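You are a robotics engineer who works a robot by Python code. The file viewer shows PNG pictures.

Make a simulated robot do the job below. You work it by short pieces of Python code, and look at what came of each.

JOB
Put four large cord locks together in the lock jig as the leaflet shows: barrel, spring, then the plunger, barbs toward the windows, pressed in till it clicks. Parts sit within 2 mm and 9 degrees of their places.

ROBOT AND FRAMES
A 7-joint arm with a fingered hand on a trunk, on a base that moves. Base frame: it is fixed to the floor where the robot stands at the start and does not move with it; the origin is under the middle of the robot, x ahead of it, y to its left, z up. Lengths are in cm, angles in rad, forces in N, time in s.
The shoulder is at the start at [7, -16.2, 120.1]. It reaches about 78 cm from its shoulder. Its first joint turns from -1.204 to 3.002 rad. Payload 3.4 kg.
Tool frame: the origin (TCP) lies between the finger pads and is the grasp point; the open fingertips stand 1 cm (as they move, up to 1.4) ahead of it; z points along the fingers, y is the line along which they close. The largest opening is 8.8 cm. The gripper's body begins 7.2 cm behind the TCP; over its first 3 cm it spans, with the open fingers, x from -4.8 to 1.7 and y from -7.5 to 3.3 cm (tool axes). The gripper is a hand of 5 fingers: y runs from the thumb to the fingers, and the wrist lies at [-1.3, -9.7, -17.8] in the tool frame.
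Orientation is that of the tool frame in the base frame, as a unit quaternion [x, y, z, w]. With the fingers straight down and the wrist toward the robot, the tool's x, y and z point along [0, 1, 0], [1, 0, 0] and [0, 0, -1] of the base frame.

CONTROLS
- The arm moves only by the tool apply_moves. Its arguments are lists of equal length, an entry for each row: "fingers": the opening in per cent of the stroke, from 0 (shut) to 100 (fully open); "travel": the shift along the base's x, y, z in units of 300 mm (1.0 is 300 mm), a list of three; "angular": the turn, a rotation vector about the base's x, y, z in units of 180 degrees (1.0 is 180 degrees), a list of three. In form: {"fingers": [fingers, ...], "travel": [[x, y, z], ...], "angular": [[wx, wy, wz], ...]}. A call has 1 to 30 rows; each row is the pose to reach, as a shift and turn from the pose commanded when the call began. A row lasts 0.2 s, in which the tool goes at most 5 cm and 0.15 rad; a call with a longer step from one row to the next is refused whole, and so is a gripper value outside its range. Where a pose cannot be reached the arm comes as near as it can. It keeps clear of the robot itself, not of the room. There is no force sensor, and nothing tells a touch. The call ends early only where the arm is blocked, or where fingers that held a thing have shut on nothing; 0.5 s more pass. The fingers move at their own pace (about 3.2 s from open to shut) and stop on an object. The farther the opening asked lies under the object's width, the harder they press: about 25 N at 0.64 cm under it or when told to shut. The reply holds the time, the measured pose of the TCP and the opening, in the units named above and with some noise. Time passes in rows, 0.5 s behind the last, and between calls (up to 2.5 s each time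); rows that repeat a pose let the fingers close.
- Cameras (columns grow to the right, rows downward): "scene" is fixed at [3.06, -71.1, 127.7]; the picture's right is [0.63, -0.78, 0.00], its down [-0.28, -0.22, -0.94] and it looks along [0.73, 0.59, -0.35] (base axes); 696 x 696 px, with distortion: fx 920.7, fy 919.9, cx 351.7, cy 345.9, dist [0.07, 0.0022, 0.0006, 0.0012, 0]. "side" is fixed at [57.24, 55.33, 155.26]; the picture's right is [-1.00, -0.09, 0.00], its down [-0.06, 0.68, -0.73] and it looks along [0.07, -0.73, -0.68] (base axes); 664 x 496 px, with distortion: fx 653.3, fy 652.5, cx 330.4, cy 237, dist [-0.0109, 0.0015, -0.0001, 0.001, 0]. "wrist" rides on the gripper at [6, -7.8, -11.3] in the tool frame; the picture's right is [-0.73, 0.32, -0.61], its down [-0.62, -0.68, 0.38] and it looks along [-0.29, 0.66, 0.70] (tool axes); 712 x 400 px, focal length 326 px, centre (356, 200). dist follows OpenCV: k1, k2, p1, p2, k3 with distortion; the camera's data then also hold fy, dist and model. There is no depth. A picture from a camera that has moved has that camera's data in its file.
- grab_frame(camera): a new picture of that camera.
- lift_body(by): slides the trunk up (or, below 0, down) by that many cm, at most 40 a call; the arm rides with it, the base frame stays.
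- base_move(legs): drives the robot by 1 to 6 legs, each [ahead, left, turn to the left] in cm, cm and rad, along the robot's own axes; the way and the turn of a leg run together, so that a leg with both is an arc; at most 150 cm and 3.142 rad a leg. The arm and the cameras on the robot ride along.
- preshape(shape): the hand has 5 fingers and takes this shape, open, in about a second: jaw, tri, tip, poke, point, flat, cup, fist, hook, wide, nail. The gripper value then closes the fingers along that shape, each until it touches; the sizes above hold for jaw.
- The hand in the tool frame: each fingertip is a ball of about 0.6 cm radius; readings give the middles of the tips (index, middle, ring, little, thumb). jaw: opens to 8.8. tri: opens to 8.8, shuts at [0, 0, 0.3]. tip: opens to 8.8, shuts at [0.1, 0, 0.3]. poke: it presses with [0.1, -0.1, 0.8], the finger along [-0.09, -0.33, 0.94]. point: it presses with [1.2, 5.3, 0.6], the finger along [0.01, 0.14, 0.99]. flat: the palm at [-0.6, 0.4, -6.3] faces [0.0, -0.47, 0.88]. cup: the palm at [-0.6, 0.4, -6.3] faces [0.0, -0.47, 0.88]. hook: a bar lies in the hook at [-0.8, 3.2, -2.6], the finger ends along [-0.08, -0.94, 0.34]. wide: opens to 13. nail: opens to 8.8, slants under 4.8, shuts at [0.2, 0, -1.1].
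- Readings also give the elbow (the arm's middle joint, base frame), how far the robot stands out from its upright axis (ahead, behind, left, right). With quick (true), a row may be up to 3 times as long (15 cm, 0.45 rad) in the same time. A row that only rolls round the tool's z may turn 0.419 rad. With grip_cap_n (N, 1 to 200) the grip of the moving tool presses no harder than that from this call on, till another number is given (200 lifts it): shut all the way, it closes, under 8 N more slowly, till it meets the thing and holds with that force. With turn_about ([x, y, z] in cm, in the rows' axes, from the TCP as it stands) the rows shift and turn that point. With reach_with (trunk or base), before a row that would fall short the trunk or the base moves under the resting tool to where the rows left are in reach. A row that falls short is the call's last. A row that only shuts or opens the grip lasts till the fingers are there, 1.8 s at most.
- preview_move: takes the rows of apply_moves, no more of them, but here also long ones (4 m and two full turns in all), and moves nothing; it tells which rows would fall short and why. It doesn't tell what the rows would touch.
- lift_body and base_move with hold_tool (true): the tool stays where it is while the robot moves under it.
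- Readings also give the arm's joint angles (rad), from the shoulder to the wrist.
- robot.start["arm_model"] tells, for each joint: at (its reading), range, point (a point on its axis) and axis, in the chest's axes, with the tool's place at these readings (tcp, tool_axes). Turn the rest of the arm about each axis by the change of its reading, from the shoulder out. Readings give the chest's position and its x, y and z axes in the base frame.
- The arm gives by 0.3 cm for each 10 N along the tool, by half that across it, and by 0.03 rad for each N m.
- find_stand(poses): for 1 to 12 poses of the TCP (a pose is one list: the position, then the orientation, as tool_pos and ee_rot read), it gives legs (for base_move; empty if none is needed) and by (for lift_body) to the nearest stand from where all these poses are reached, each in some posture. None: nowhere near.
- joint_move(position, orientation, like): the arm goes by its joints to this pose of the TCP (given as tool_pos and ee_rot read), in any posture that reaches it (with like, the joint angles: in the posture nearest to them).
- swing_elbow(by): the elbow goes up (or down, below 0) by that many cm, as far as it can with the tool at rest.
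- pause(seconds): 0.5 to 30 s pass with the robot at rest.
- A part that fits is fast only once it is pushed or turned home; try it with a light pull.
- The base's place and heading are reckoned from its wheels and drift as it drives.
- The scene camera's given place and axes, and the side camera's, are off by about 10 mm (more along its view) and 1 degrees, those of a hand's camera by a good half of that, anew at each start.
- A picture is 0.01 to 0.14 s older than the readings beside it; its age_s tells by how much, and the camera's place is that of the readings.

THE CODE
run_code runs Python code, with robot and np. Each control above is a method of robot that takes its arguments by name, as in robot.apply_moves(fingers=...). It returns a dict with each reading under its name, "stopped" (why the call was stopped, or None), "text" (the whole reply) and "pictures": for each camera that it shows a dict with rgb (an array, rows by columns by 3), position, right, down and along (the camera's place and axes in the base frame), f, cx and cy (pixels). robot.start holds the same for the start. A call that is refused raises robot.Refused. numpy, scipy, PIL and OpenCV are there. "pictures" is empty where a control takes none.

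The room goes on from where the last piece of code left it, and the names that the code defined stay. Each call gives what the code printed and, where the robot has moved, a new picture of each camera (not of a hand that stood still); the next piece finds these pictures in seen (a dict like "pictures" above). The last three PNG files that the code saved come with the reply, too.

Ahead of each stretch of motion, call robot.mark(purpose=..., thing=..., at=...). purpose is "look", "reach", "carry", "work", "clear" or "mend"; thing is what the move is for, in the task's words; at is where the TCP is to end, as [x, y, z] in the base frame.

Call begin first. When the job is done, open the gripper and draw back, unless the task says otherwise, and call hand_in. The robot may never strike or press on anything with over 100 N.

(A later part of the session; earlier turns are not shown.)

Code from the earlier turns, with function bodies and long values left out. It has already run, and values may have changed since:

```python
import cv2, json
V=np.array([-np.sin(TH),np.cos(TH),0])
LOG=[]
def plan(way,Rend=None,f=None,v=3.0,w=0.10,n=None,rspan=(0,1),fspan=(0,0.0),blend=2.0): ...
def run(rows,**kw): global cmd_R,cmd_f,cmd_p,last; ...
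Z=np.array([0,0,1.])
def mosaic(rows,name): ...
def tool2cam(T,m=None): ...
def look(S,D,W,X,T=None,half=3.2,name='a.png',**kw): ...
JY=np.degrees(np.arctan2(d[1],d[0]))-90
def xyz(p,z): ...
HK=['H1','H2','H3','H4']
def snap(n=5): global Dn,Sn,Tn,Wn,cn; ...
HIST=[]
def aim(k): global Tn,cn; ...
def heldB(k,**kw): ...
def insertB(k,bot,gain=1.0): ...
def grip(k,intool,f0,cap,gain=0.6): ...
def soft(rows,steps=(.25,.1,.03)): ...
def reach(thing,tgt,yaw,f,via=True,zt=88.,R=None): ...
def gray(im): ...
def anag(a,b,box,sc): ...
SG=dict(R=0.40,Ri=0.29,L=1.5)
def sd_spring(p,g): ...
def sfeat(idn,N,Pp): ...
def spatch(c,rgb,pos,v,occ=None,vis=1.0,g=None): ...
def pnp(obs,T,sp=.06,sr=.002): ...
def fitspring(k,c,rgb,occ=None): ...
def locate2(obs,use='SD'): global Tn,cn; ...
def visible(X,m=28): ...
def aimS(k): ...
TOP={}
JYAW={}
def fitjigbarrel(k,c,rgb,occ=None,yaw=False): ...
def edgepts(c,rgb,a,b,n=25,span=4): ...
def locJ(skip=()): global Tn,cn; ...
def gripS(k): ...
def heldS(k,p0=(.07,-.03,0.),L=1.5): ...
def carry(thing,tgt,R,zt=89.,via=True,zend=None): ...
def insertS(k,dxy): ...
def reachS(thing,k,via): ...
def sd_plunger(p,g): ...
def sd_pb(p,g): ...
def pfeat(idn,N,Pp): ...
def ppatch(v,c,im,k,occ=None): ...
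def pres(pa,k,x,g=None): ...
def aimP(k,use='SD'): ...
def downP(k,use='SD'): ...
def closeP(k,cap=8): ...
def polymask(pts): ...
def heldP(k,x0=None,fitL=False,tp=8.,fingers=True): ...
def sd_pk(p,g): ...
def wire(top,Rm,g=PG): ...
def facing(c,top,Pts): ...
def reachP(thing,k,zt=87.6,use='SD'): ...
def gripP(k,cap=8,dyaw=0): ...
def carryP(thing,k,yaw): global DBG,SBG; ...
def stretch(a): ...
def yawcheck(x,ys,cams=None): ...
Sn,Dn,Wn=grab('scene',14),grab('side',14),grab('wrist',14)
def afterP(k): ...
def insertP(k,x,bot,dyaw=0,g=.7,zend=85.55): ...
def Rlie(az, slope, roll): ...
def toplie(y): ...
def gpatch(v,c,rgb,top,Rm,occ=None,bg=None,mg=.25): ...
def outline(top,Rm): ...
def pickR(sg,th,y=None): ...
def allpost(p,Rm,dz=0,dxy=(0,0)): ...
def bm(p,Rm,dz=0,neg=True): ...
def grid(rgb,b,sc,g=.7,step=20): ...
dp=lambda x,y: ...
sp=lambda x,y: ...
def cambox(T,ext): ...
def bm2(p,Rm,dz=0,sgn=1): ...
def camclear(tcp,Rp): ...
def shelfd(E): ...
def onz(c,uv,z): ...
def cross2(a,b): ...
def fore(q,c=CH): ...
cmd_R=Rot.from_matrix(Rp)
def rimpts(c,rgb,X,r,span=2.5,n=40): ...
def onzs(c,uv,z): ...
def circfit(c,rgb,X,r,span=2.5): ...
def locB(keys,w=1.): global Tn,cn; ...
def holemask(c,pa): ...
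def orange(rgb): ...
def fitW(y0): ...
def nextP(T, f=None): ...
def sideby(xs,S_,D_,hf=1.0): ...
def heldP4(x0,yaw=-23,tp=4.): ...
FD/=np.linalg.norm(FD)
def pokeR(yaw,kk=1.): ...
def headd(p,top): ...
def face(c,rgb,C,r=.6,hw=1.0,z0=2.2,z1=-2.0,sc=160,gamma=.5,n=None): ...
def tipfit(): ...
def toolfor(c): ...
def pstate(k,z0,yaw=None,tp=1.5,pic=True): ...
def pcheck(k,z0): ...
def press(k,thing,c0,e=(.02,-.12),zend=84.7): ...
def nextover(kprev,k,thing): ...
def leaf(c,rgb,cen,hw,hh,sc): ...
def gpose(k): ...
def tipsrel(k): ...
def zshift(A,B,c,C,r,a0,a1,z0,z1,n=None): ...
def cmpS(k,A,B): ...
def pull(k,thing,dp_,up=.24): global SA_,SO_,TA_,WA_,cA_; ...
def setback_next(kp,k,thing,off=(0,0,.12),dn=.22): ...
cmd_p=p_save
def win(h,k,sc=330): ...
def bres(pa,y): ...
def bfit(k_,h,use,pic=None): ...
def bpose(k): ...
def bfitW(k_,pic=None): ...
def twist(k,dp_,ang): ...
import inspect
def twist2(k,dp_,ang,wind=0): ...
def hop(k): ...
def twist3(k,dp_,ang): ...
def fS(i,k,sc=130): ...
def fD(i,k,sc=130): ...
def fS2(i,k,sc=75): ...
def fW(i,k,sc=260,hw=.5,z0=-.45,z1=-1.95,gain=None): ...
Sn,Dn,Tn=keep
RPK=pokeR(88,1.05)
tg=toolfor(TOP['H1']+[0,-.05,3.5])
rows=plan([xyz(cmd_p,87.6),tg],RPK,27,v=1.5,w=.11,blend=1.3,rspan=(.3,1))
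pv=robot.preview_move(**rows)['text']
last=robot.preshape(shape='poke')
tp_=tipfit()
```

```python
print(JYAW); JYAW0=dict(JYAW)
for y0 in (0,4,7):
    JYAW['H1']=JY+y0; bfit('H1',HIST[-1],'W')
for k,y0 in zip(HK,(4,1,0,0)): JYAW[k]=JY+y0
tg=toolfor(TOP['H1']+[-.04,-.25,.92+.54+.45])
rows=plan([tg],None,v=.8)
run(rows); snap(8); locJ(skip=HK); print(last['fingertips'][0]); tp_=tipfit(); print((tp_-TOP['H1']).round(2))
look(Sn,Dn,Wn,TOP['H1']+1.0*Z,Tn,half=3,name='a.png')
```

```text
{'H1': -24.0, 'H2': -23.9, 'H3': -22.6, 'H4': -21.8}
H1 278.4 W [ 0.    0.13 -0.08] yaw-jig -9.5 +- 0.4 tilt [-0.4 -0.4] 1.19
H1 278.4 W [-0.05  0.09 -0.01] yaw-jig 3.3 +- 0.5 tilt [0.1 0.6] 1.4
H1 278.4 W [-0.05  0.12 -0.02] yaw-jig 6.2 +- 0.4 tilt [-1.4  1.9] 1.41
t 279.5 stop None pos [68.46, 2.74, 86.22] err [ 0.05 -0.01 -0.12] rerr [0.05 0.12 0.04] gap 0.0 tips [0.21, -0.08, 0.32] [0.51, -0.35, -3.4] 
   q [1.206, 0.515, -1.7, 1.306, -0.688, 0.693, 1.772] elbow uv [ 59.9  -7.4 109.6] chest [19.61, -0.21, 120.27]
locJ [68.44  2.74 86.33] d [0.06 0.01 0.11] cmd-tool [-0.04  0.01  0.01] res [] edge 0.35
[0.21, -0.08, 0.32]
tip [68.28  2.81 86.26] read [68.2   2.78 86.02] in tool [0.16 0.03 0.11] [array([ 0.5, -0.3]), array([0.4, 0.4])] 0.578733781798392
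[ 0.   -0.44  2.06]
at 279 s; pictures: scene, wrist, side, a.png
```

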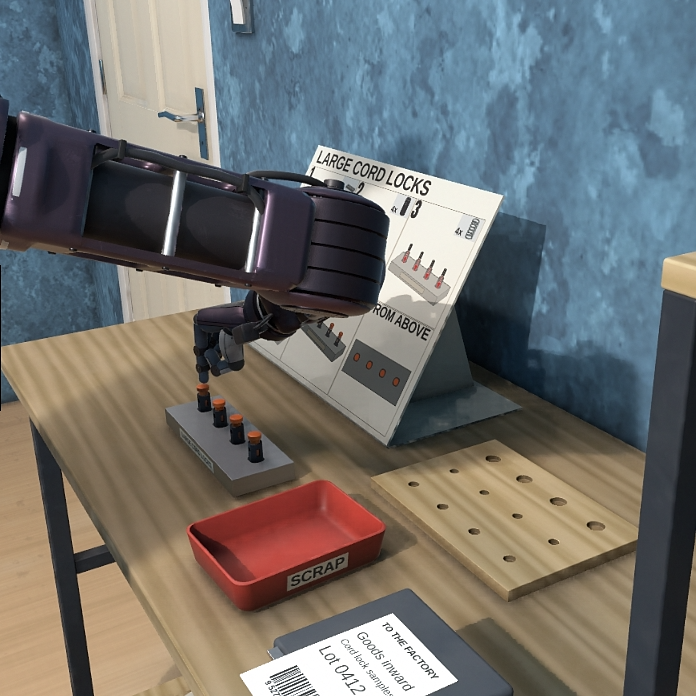

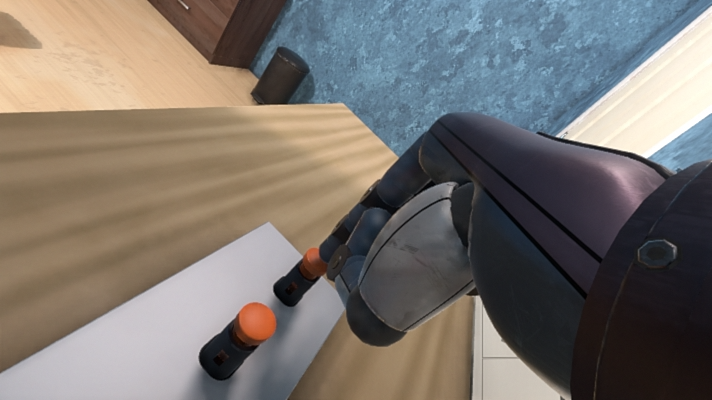

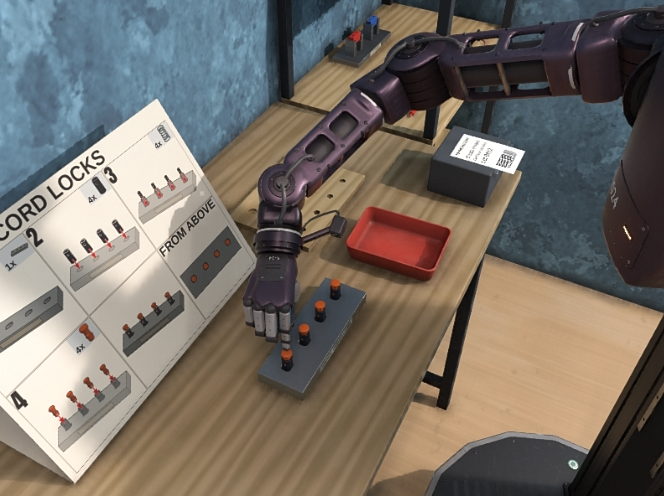

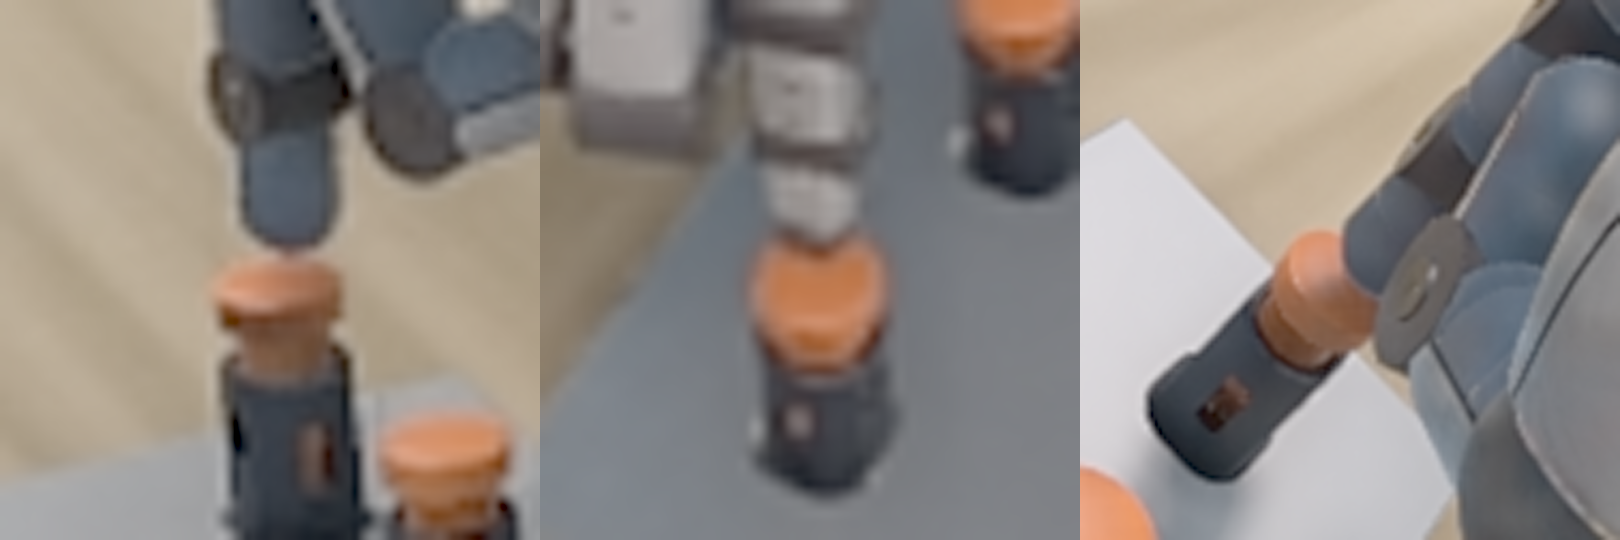

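```python
def lpress(k,thing,off,zc=1.0):
    c1=TOP[k]+[off[0],off[1],1.62]; c2=TOP[k]+[off[0],off[1]-.03,zc]
    rows=plan([toolfor(c1),toolfor(c2)],None,v=.3,blend=.1); t=robot.preview_move(**rows)['text']; assert t.startswith('every')
    robot.mark(purpose='work',thing=thing+', pressed home',at=toolfor(TOP[k]+[0,0,1.37]).round(1).tolist())
    run(rows); return pcheck(k,85.05)
lpress('H1','first plunger',(-.03,.06));
```

```text
t 280.6 stop None pos [68.48, 3.04, 85.93] err [0.06 0.01 0.5 ] rerr [0.29 0.08 0.25] gap 0.0 tips [0.21, -0.08, 0.32] [0.51, -0.35, -3.4] 
   q [1.192, 0.501, -1.695, 1.285, -0.684, 0.695, 1.758] elbow uv [ 59.6  -7.2 109.1] chest [19.48, -0.29, 120.3]
locJ [68.5   3.02 85.88] d [ 0.02 -0.02 -0.  ] cmd-tool [-0.08  0.   -0.46] res [] edge 0.27
ball [0.05 0.03 1.46] [0.21, -0.08, 0.32]
H1 top-mouth [-0.07 -0.07  0.95] z 85.15 tilt [ 3.1 -2.7] rms 1.01
at 281 s; pictures: scene, wrist, side, a.png, b.png, fit1.png
```

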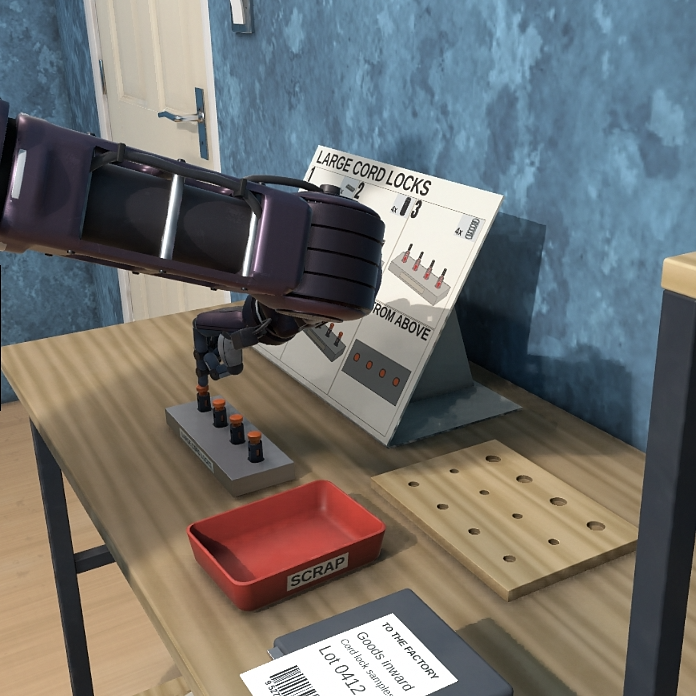

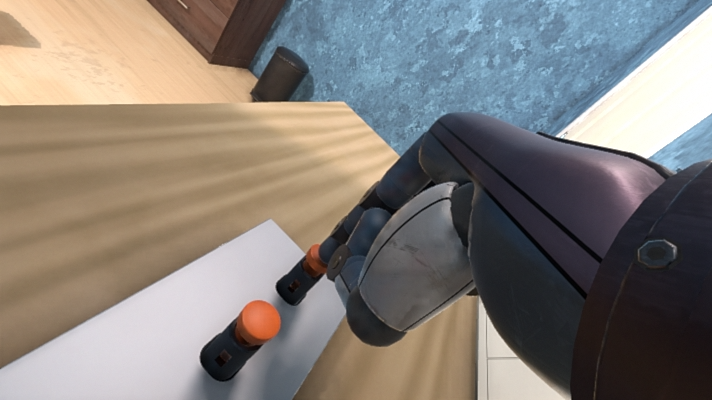

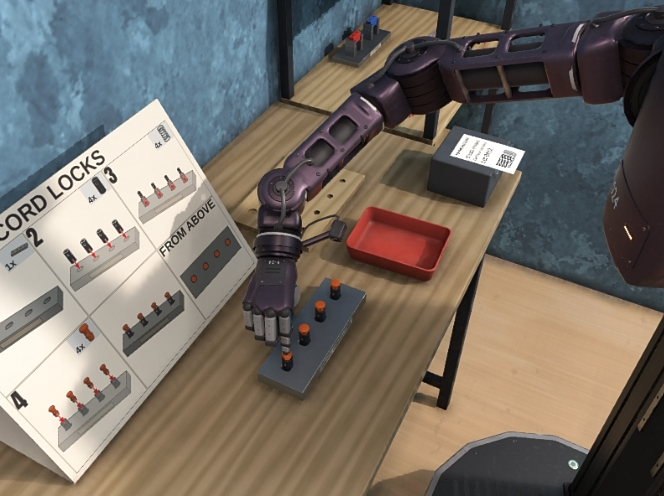

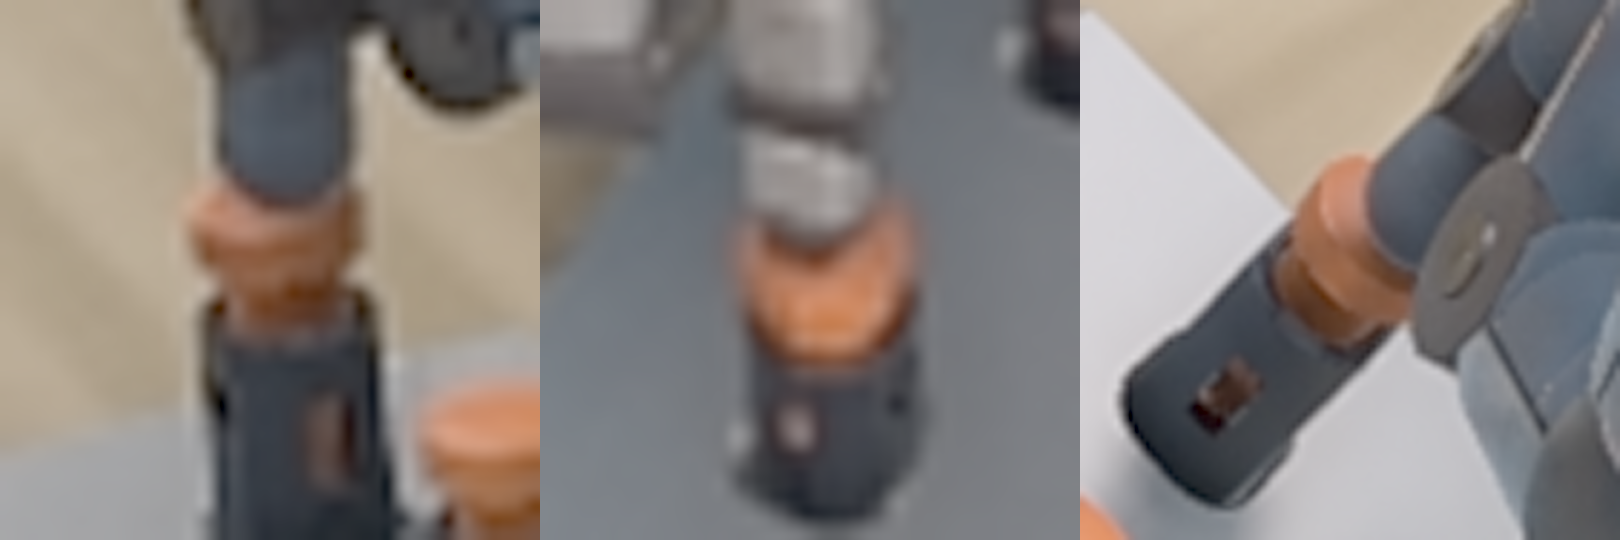

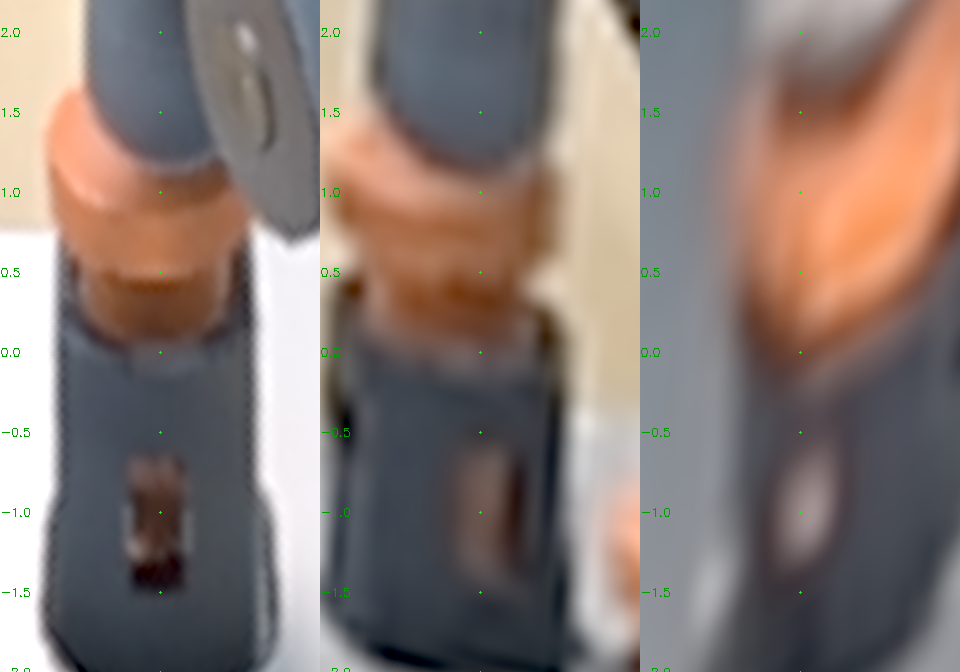

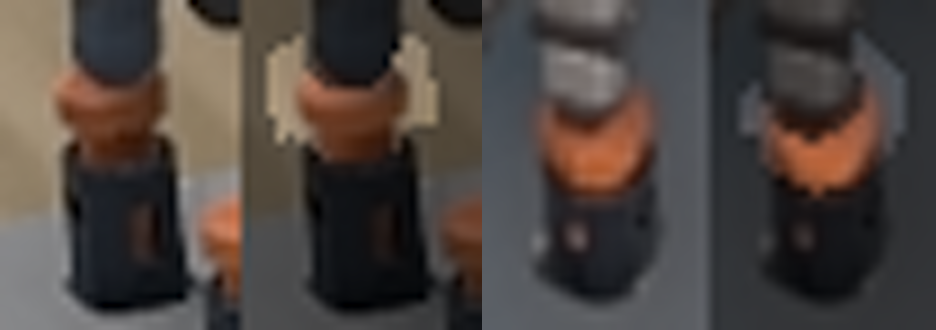

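```python
def fW2(i,k,sc=170,hw=.85,z0=1.7,z1=-1.8,r=.70):
    h=HIST[i]; c=tool2cam(h[3]); return face(c,h[2]['rgb'],TOP[k],r,hw=hw,z0=z0,z1=z1,sc=sc,gamma=.6)
n=len(HIST)-1
mosaic([[fW2(*a) for a in [(79,'H2'),(80,'H2'),(77,'H3'),(87,'H4'),(86,'H4')]],[fW2(*a) for a in [(83,'H1'),(84,'H1'),(85,'H1'),(n-1,'H1'),(n,'H1')]]],'a.png')
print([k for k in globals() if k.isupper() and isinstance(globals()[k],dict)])
try: print(SG)
except Exception as e: print(e)
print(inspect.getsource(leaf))
```

```text
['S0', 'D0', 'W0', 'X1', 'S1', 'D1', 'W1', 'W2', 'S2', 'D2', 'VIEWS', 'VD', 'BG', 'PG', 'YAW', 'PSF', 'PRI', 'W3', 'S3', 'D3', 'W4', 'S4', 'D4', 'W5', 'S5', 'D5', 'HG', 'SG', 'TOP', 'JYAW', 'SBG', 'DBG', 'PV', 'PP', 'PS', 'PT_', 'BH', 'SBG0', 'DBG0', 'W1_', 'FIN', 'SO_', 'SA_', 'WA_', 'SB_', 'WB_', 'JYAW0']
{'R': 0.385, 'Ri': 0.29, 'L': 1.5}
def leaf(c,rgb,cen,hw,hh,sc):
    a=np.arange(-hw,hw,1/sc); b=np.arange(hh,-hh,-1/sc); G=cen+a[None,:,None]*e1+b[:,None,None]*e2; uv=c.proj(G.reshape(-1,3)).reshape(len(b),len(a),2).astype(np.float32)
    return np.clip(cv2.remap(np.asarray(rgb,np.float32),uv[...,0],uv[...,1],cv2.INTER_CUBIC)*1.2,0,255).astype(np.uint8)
at 281 s; pictures: a.png
```

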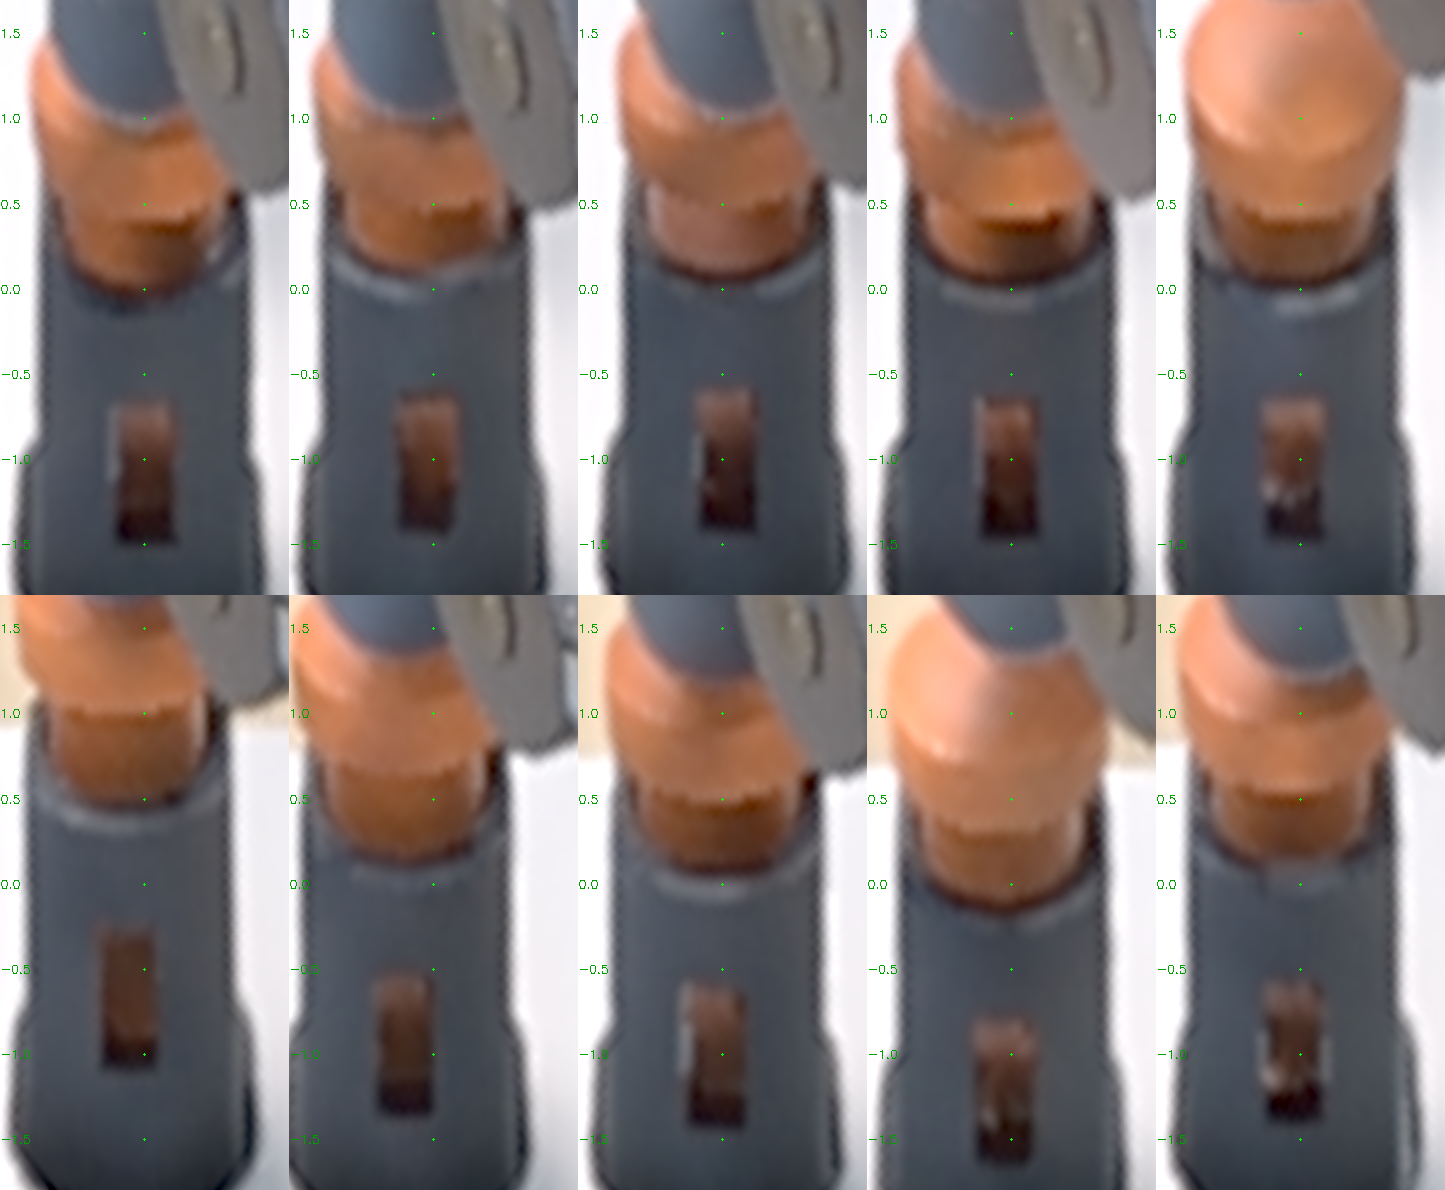

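```python
def fW3(i,k,r,sc=330,hw=.42,z0=-.45,z1=-2.0,m=70):
    h=HIST[i]; c=tool2cam(h[3]); n_=-V; e1_=np.cross(Z,n_); a=np.arange(-hw,hw,1/sc); z=np.arange(z0,z1,-1/sc)
    G=TOP[k]+n_*r+a[None,:,None]*e1_+z[:,None,None]*Z; uv=c.proj(G.reshape(-1,3)).reshape(len(z),len(a),2).astype(np.float32)
    o=cv2.remap(np.asarray(h[2]['rgb'],np.float32),uv[...,0],uv[...,1],cv2.INTER_CUBIC); o=np.ascontiguousarray((np.clip(o/m,0,1)**.8*255).astype(np.uint8))
    for zz in np.arange(-2,-.4,.2): yy=int((z0-zz)*sc); cv2.putText(o,'%.1f'%zz,(0,yy+4),0,.4,(0,255,0),1); cv2.line(o,(40,yy),(55,yy),(0,255,0))
    pc=c.p if hasattr(c,'p') else c.C; d=pc-(TOP[k]+n_*r-1.2*Z); print(i,k,'tan elev',round(d[2]/(d@n_),2),'side',round(d@e1_/(d@n_),2))
    return o
mosaic([[fW3(i,k,.72) for i,k in [(73,'H4'),(74,'H4'),(86,'H4'),(87,'H4'),(76,'H3'),(77,'H3')]],[fW3(i,k,.72) for i,k in [(78,'H2'),(80,'H2'),(82,'H1'),(85,'H1'),(n,'H1'),(n,'H2')]]],'a.png')
```

```text
73 H4 tan elev 1.43 side -0.06
74 H4 tan elev 1.16 side -0.05
86 H4 tan elev 1.02 side 0.0
87 H4 tan elev 0.95 side -0.0
76 H3 tan elev 1.12 side 0.02
77 H3 tan elev 0.95 side 0.01
78 H2 tan elev 1.09 side 0.01
80 H2 tan elev 0.94 side -0.01
82 H1 tan elev 1.12 side 0.0
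85 H1 tan elev 0.95 side -0.0
115 H1 tan elev 0.98 side 0.01
115 H2 tan elev 1.65 side 0.01
at 281 s; pictures: a.png
```

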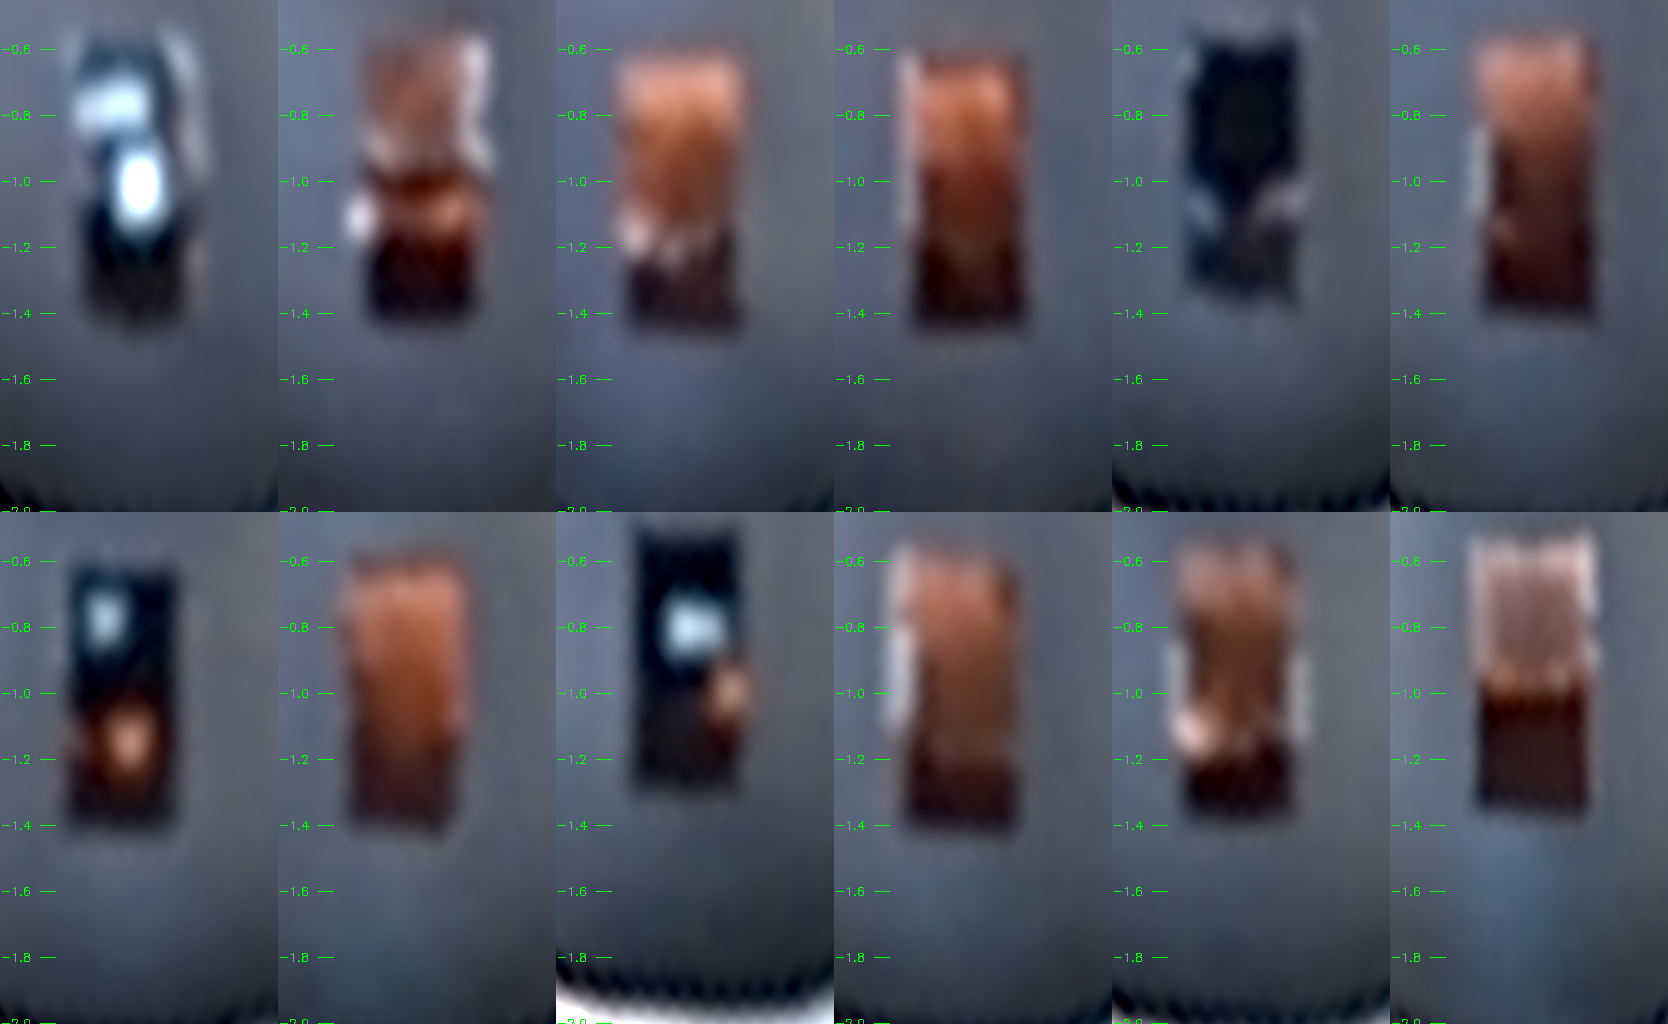

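```python
rows=plan([toolfor(TOP['H1']+[-.05,-.02,.55])],None,v=.25)
run(rows); pcheck('H1',85.05); n=len(HIST)-1
mosaic([[fW2(i,'H1') for i in (85,n-2,n-1,n)],[fW3(i,'H1',.72) for i in (85,n-2,n-1,n)]],'b.png')
```

```text
t 281.3 stop None pos [68.69, 3.15, 85.67] err [0.29 0.17 0.69] rerr [ 0.52 -0.1  -0.02] gap 0.0 tips [0.21, -0.08, 0.32] [0.51, -0.35, -3.4] 
   q [1.183, 0.497, -1.688, 1.271, -0.679, 0.7, 1.745] elbow uv [ 59.5  -7.1 109. ] chest [19.42, -0.32, 120.24]
locJ [68.56  3.04 85.71] d [-0.05 -0.02 -0.01] cmd-tool [-0.17 -0.07 -0.74] res [] edge 0.4
ball [0.12 0.05 1.29] [0.21, -0.08, 0.32]
H1 top-mouth [-0.05  0.08  0.9 ] z 85.09 tilt [ 0. -4.] rms 0.76
85 H1 tan elev 0.95 side -0.0
114 H1 tan elev 0.98 side 0.01
115 H1 tan elev 0.98 side 0.01
116 H1 tan elev 0.96 side 0.01
at 282 s; pictures: scene, wrist, side, a.png, fit1.png, b.png
```

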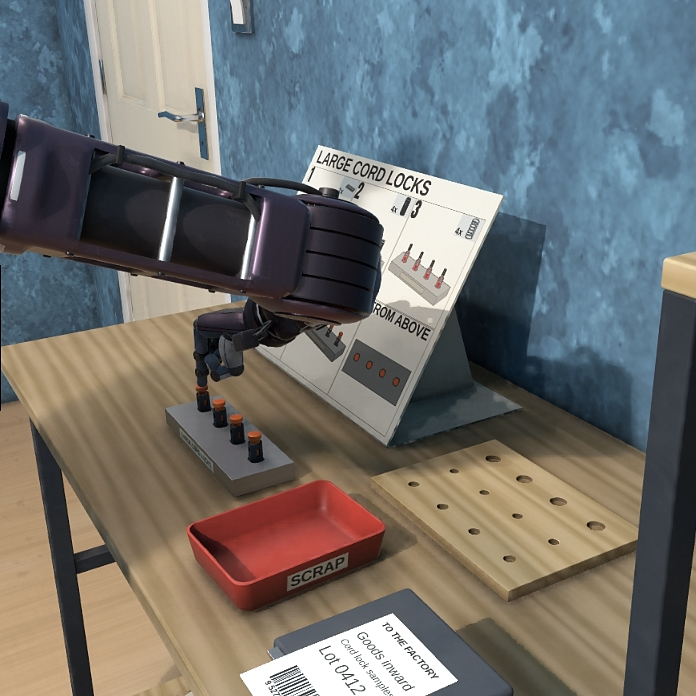

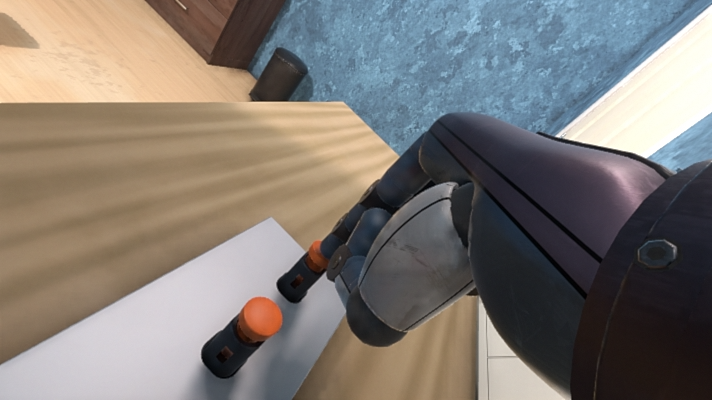

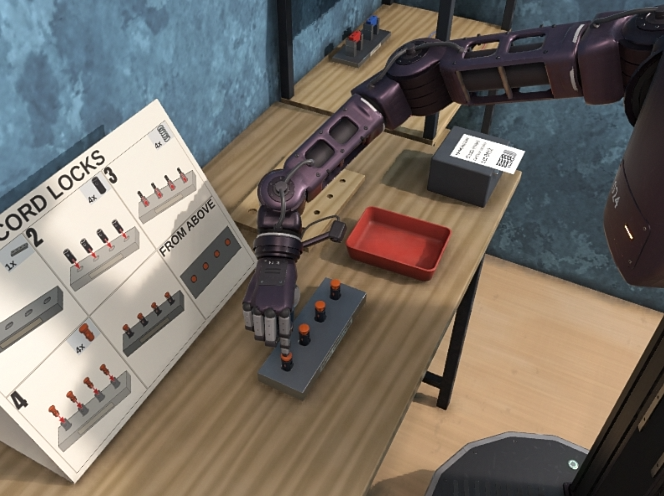

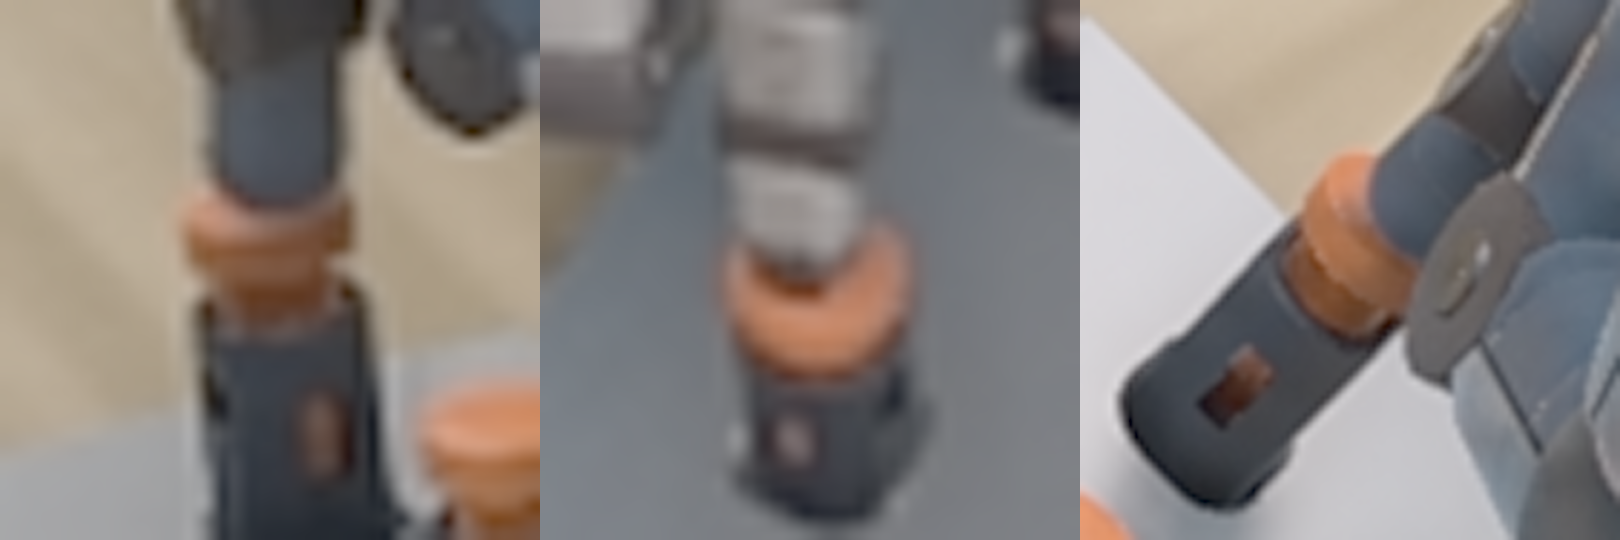

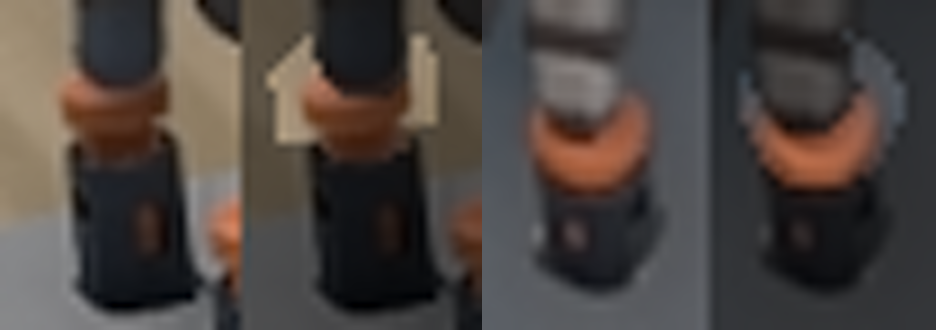

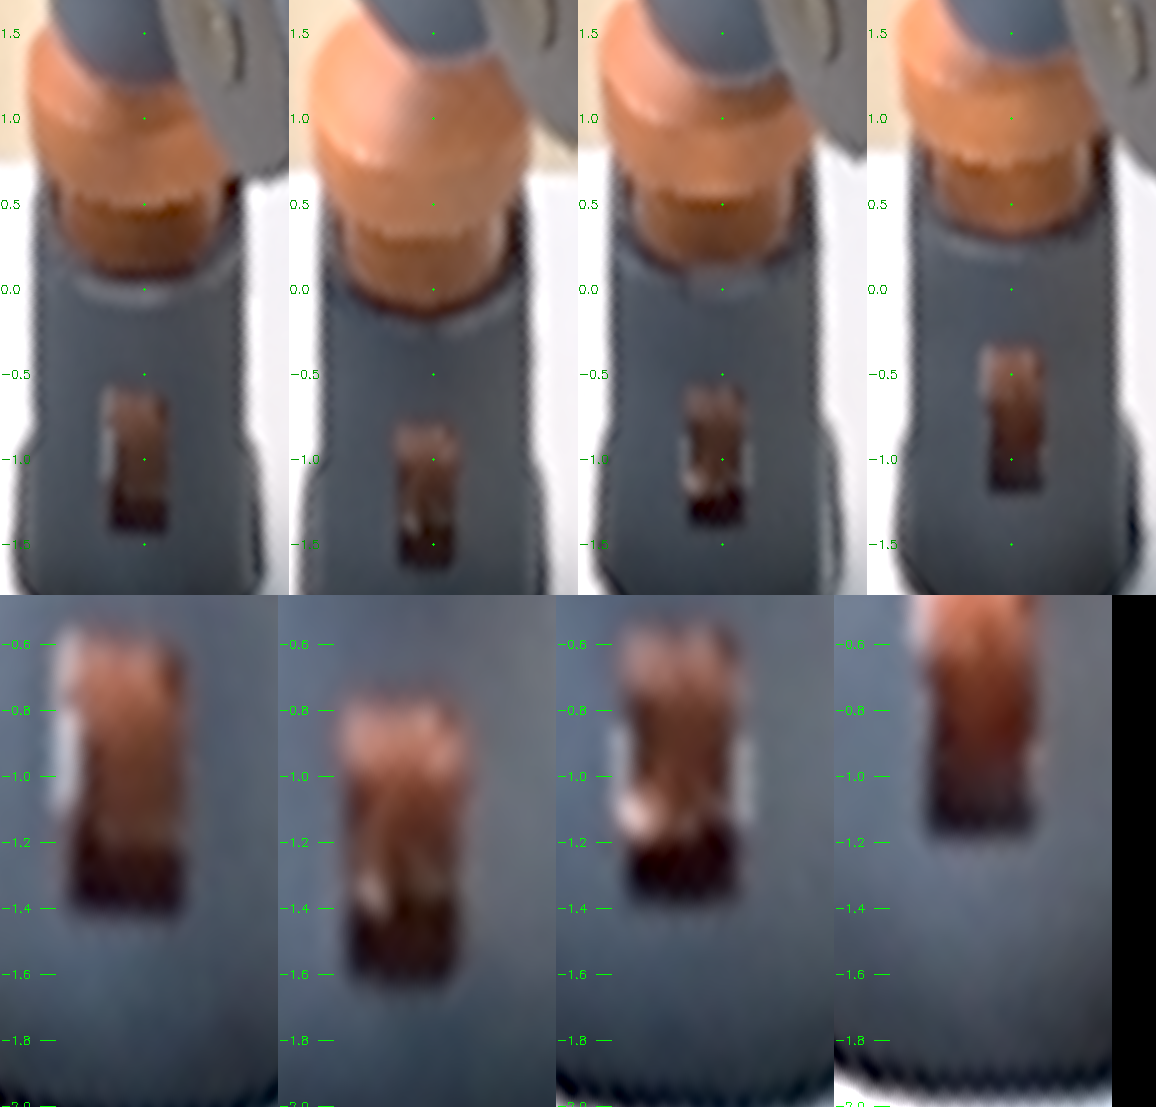

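```python
rows=plan([toolfor(TOP['H1']+[-.1,-.16,.33])],None,v=.25)
run(rows); pcheck('H1',85.05); n=len(HIST)-1
mosaic([[fW2(i,'H1') for i in (85,n-2,n-1,n)]],'b.png')
```

```text
t 282.3 stop None pos [68.65, 3.1, 85.66] err [0.3  0.26 0.9 ] rerr [ 0.63  0.01 -0.01] gap 0.0 tips [0.25, 0.05, 0.22] [0.51, -0.35, -3.4] 
   q [1.18, 0.499, -1.686, 1.272, -0.677, 0.7, 1.74] elbow uv [ 59.4  -7.  109.1] chest [19.39, -0.32, 120.23]
locJ [68.48  3.01 85.65] d [-0.11  0.01  0.02] cmd-tool [-0.13 -0.18 -0.9 ] res [] edge 0.36
ball [0.03 0.02 1.23] [0.25, 0.05, 0.22]
H1 top-mouth [-0.06  0.02  0.83] z 85.03 tilt [-2.1  0.6] rms 0.91
at 284 s; pictures: scene, wrist, side, a.png, fit1.png, b.png
```

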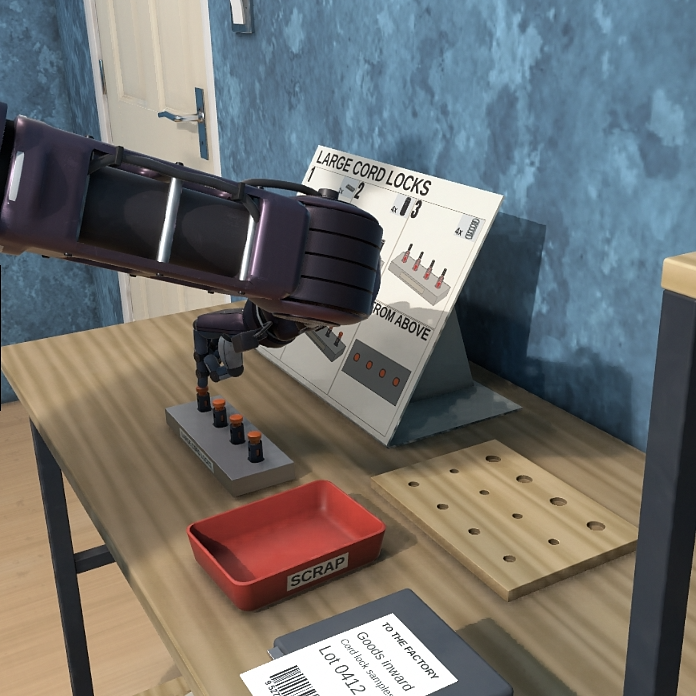

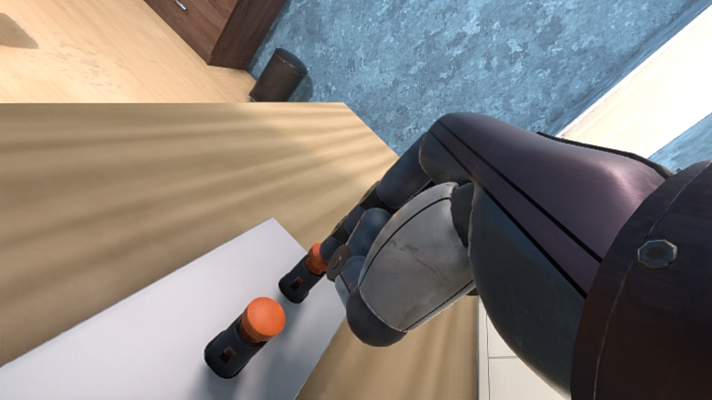

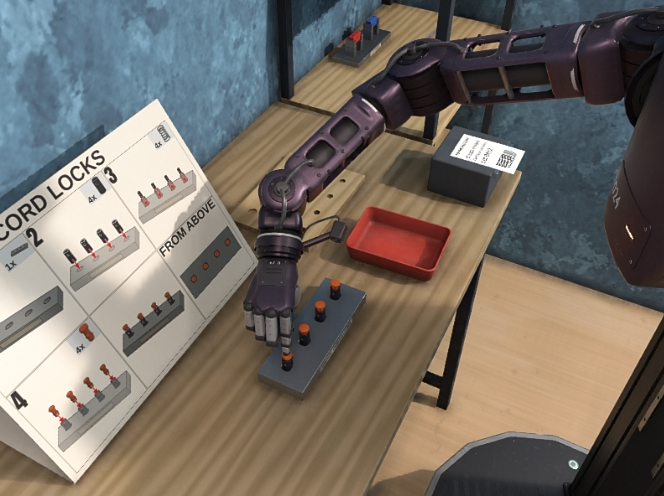

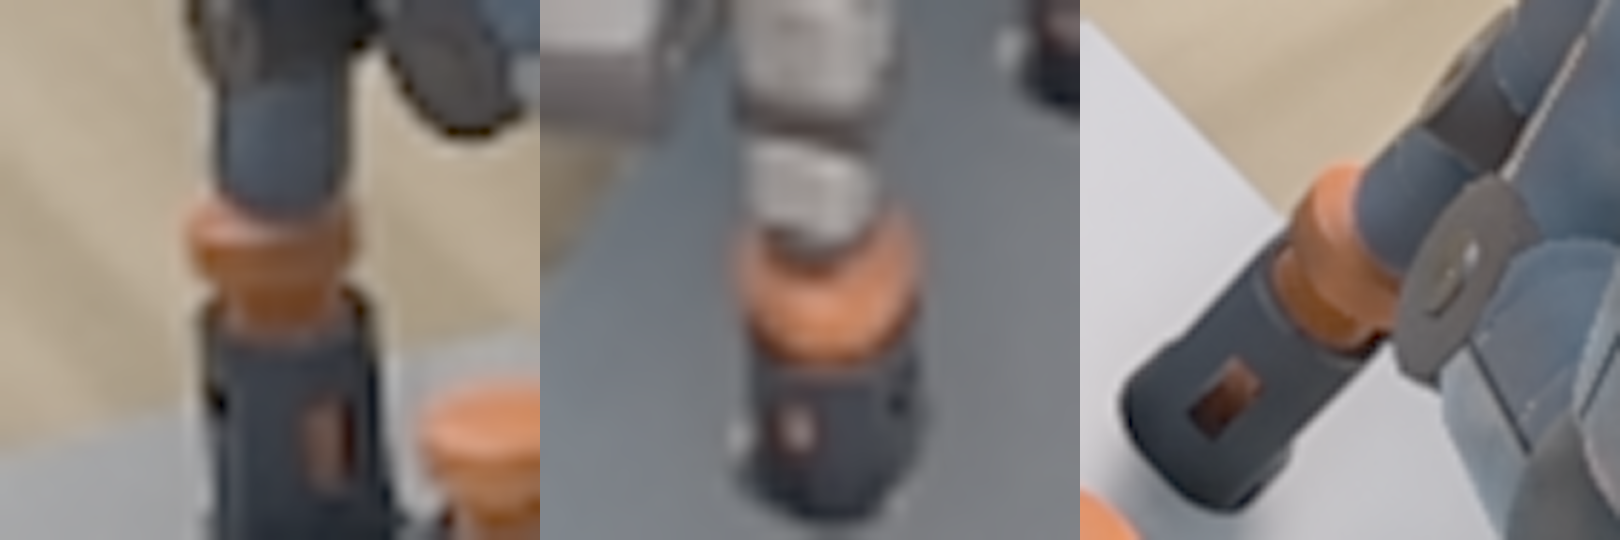

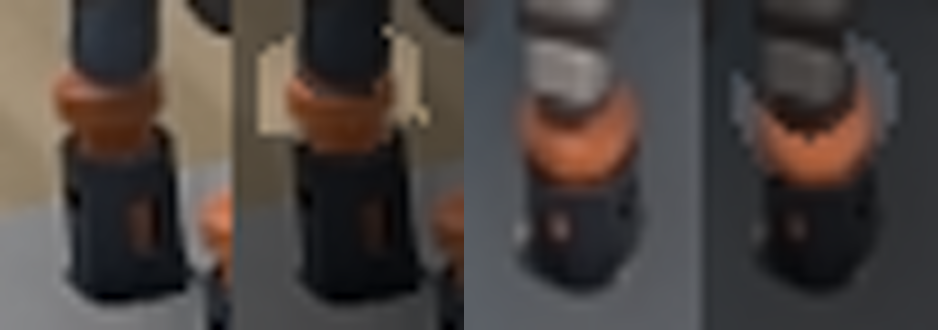

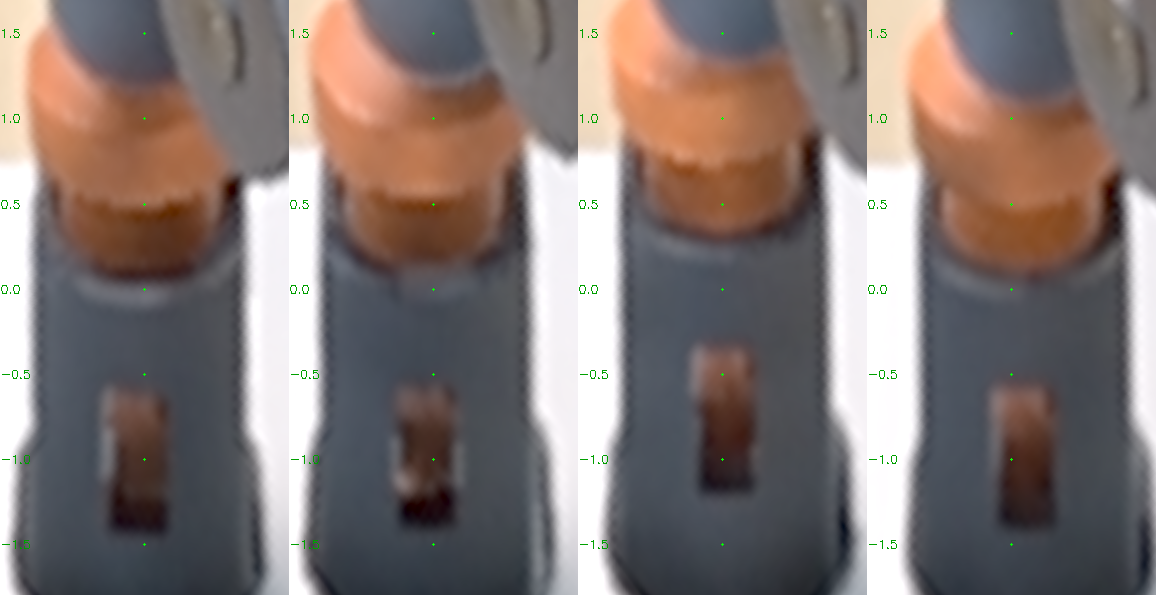

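```python
def over(k,thing):
    tg=toolfor(TOP[k]+[-.06,0,.9+.54+.5])
    rows=plan([xyz(cmd_p,87.0)+[.05,.12,0],xyz(tg,87.1),tg],None,v=1.5,blend=.9); t=robot.preview_move(**rows)['text']; assert t.startswith('every')
    robot.mark(purpose='reach',thing='head of the '+thing,at=tg.round(1).tolist())
    run(rows); snap(12); locJ(skip=HK); print(last['fingertips'][0]); tp_=tipfit(); print('tip-mouth',(tp_-TOP[k]).round(2))
    for j in HK:
        if j!=k: pstate(j,85.04,pic=False)
    look(Sn,Dn,Wn,TOP[k]+1.0*Z,Tn,half=3,name='a.png')
over('H3','third plunger'); bfit('H1',HIST[-1],'SD');
```

```text
t 289.3 stop None pos [65.01, -5.7, 86.3] err [ 0.1   0.23 -0.05] rerr [0.05 0.12 0.04] gap 0.0 tips [0.11, -0.01, 0.2] [0.51, -0.35, -3.4] 
   q [1.175, 0.778, -1.688, 1.492, -0.677, 0.74, 1.684] elbow uv [ 58.5 -15.6 110.7] chest [19.53, -0.3, 120.32]
locJ [64.99 -5.82 86.3 ] d [ 0.02 -0.09  0.  ] cmd-tool [-0.08 -0.11  0.05] res [] edge 0.24
[0.11, -0.01, 0.2]
tip [64.9  -5.63 86.12] read [64.86 -5.76 86.12] in tool [0.07 0.1  0.25] [array([-0.1,  0. ]), array([-0., -0.])] 0.598639076779376
tip-mouth [0.1  0.04 1.93]
H1 top-mouth [-0.03  0.05  0.94] z 85.13 tilt [ 1.4 -3.1] rms 0.65
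H2 top-mouth [ 0.02 -0.02  0.83] z 85.03 tilt [-4.1 -0.1] rms 1.17
H4 top-mouth [ 0.01 -0.02  0.87] z 85.06 tilt [ 0.3 -0.5] rms 0.87
H1 289.3 SD [-0.1  -0.12  0.06] yaw-jig -0.1 +- 2.3 tilt [-0.2 -0.3] 0.7
at 289 s; pictures: scene, wrist, side, a.png
```

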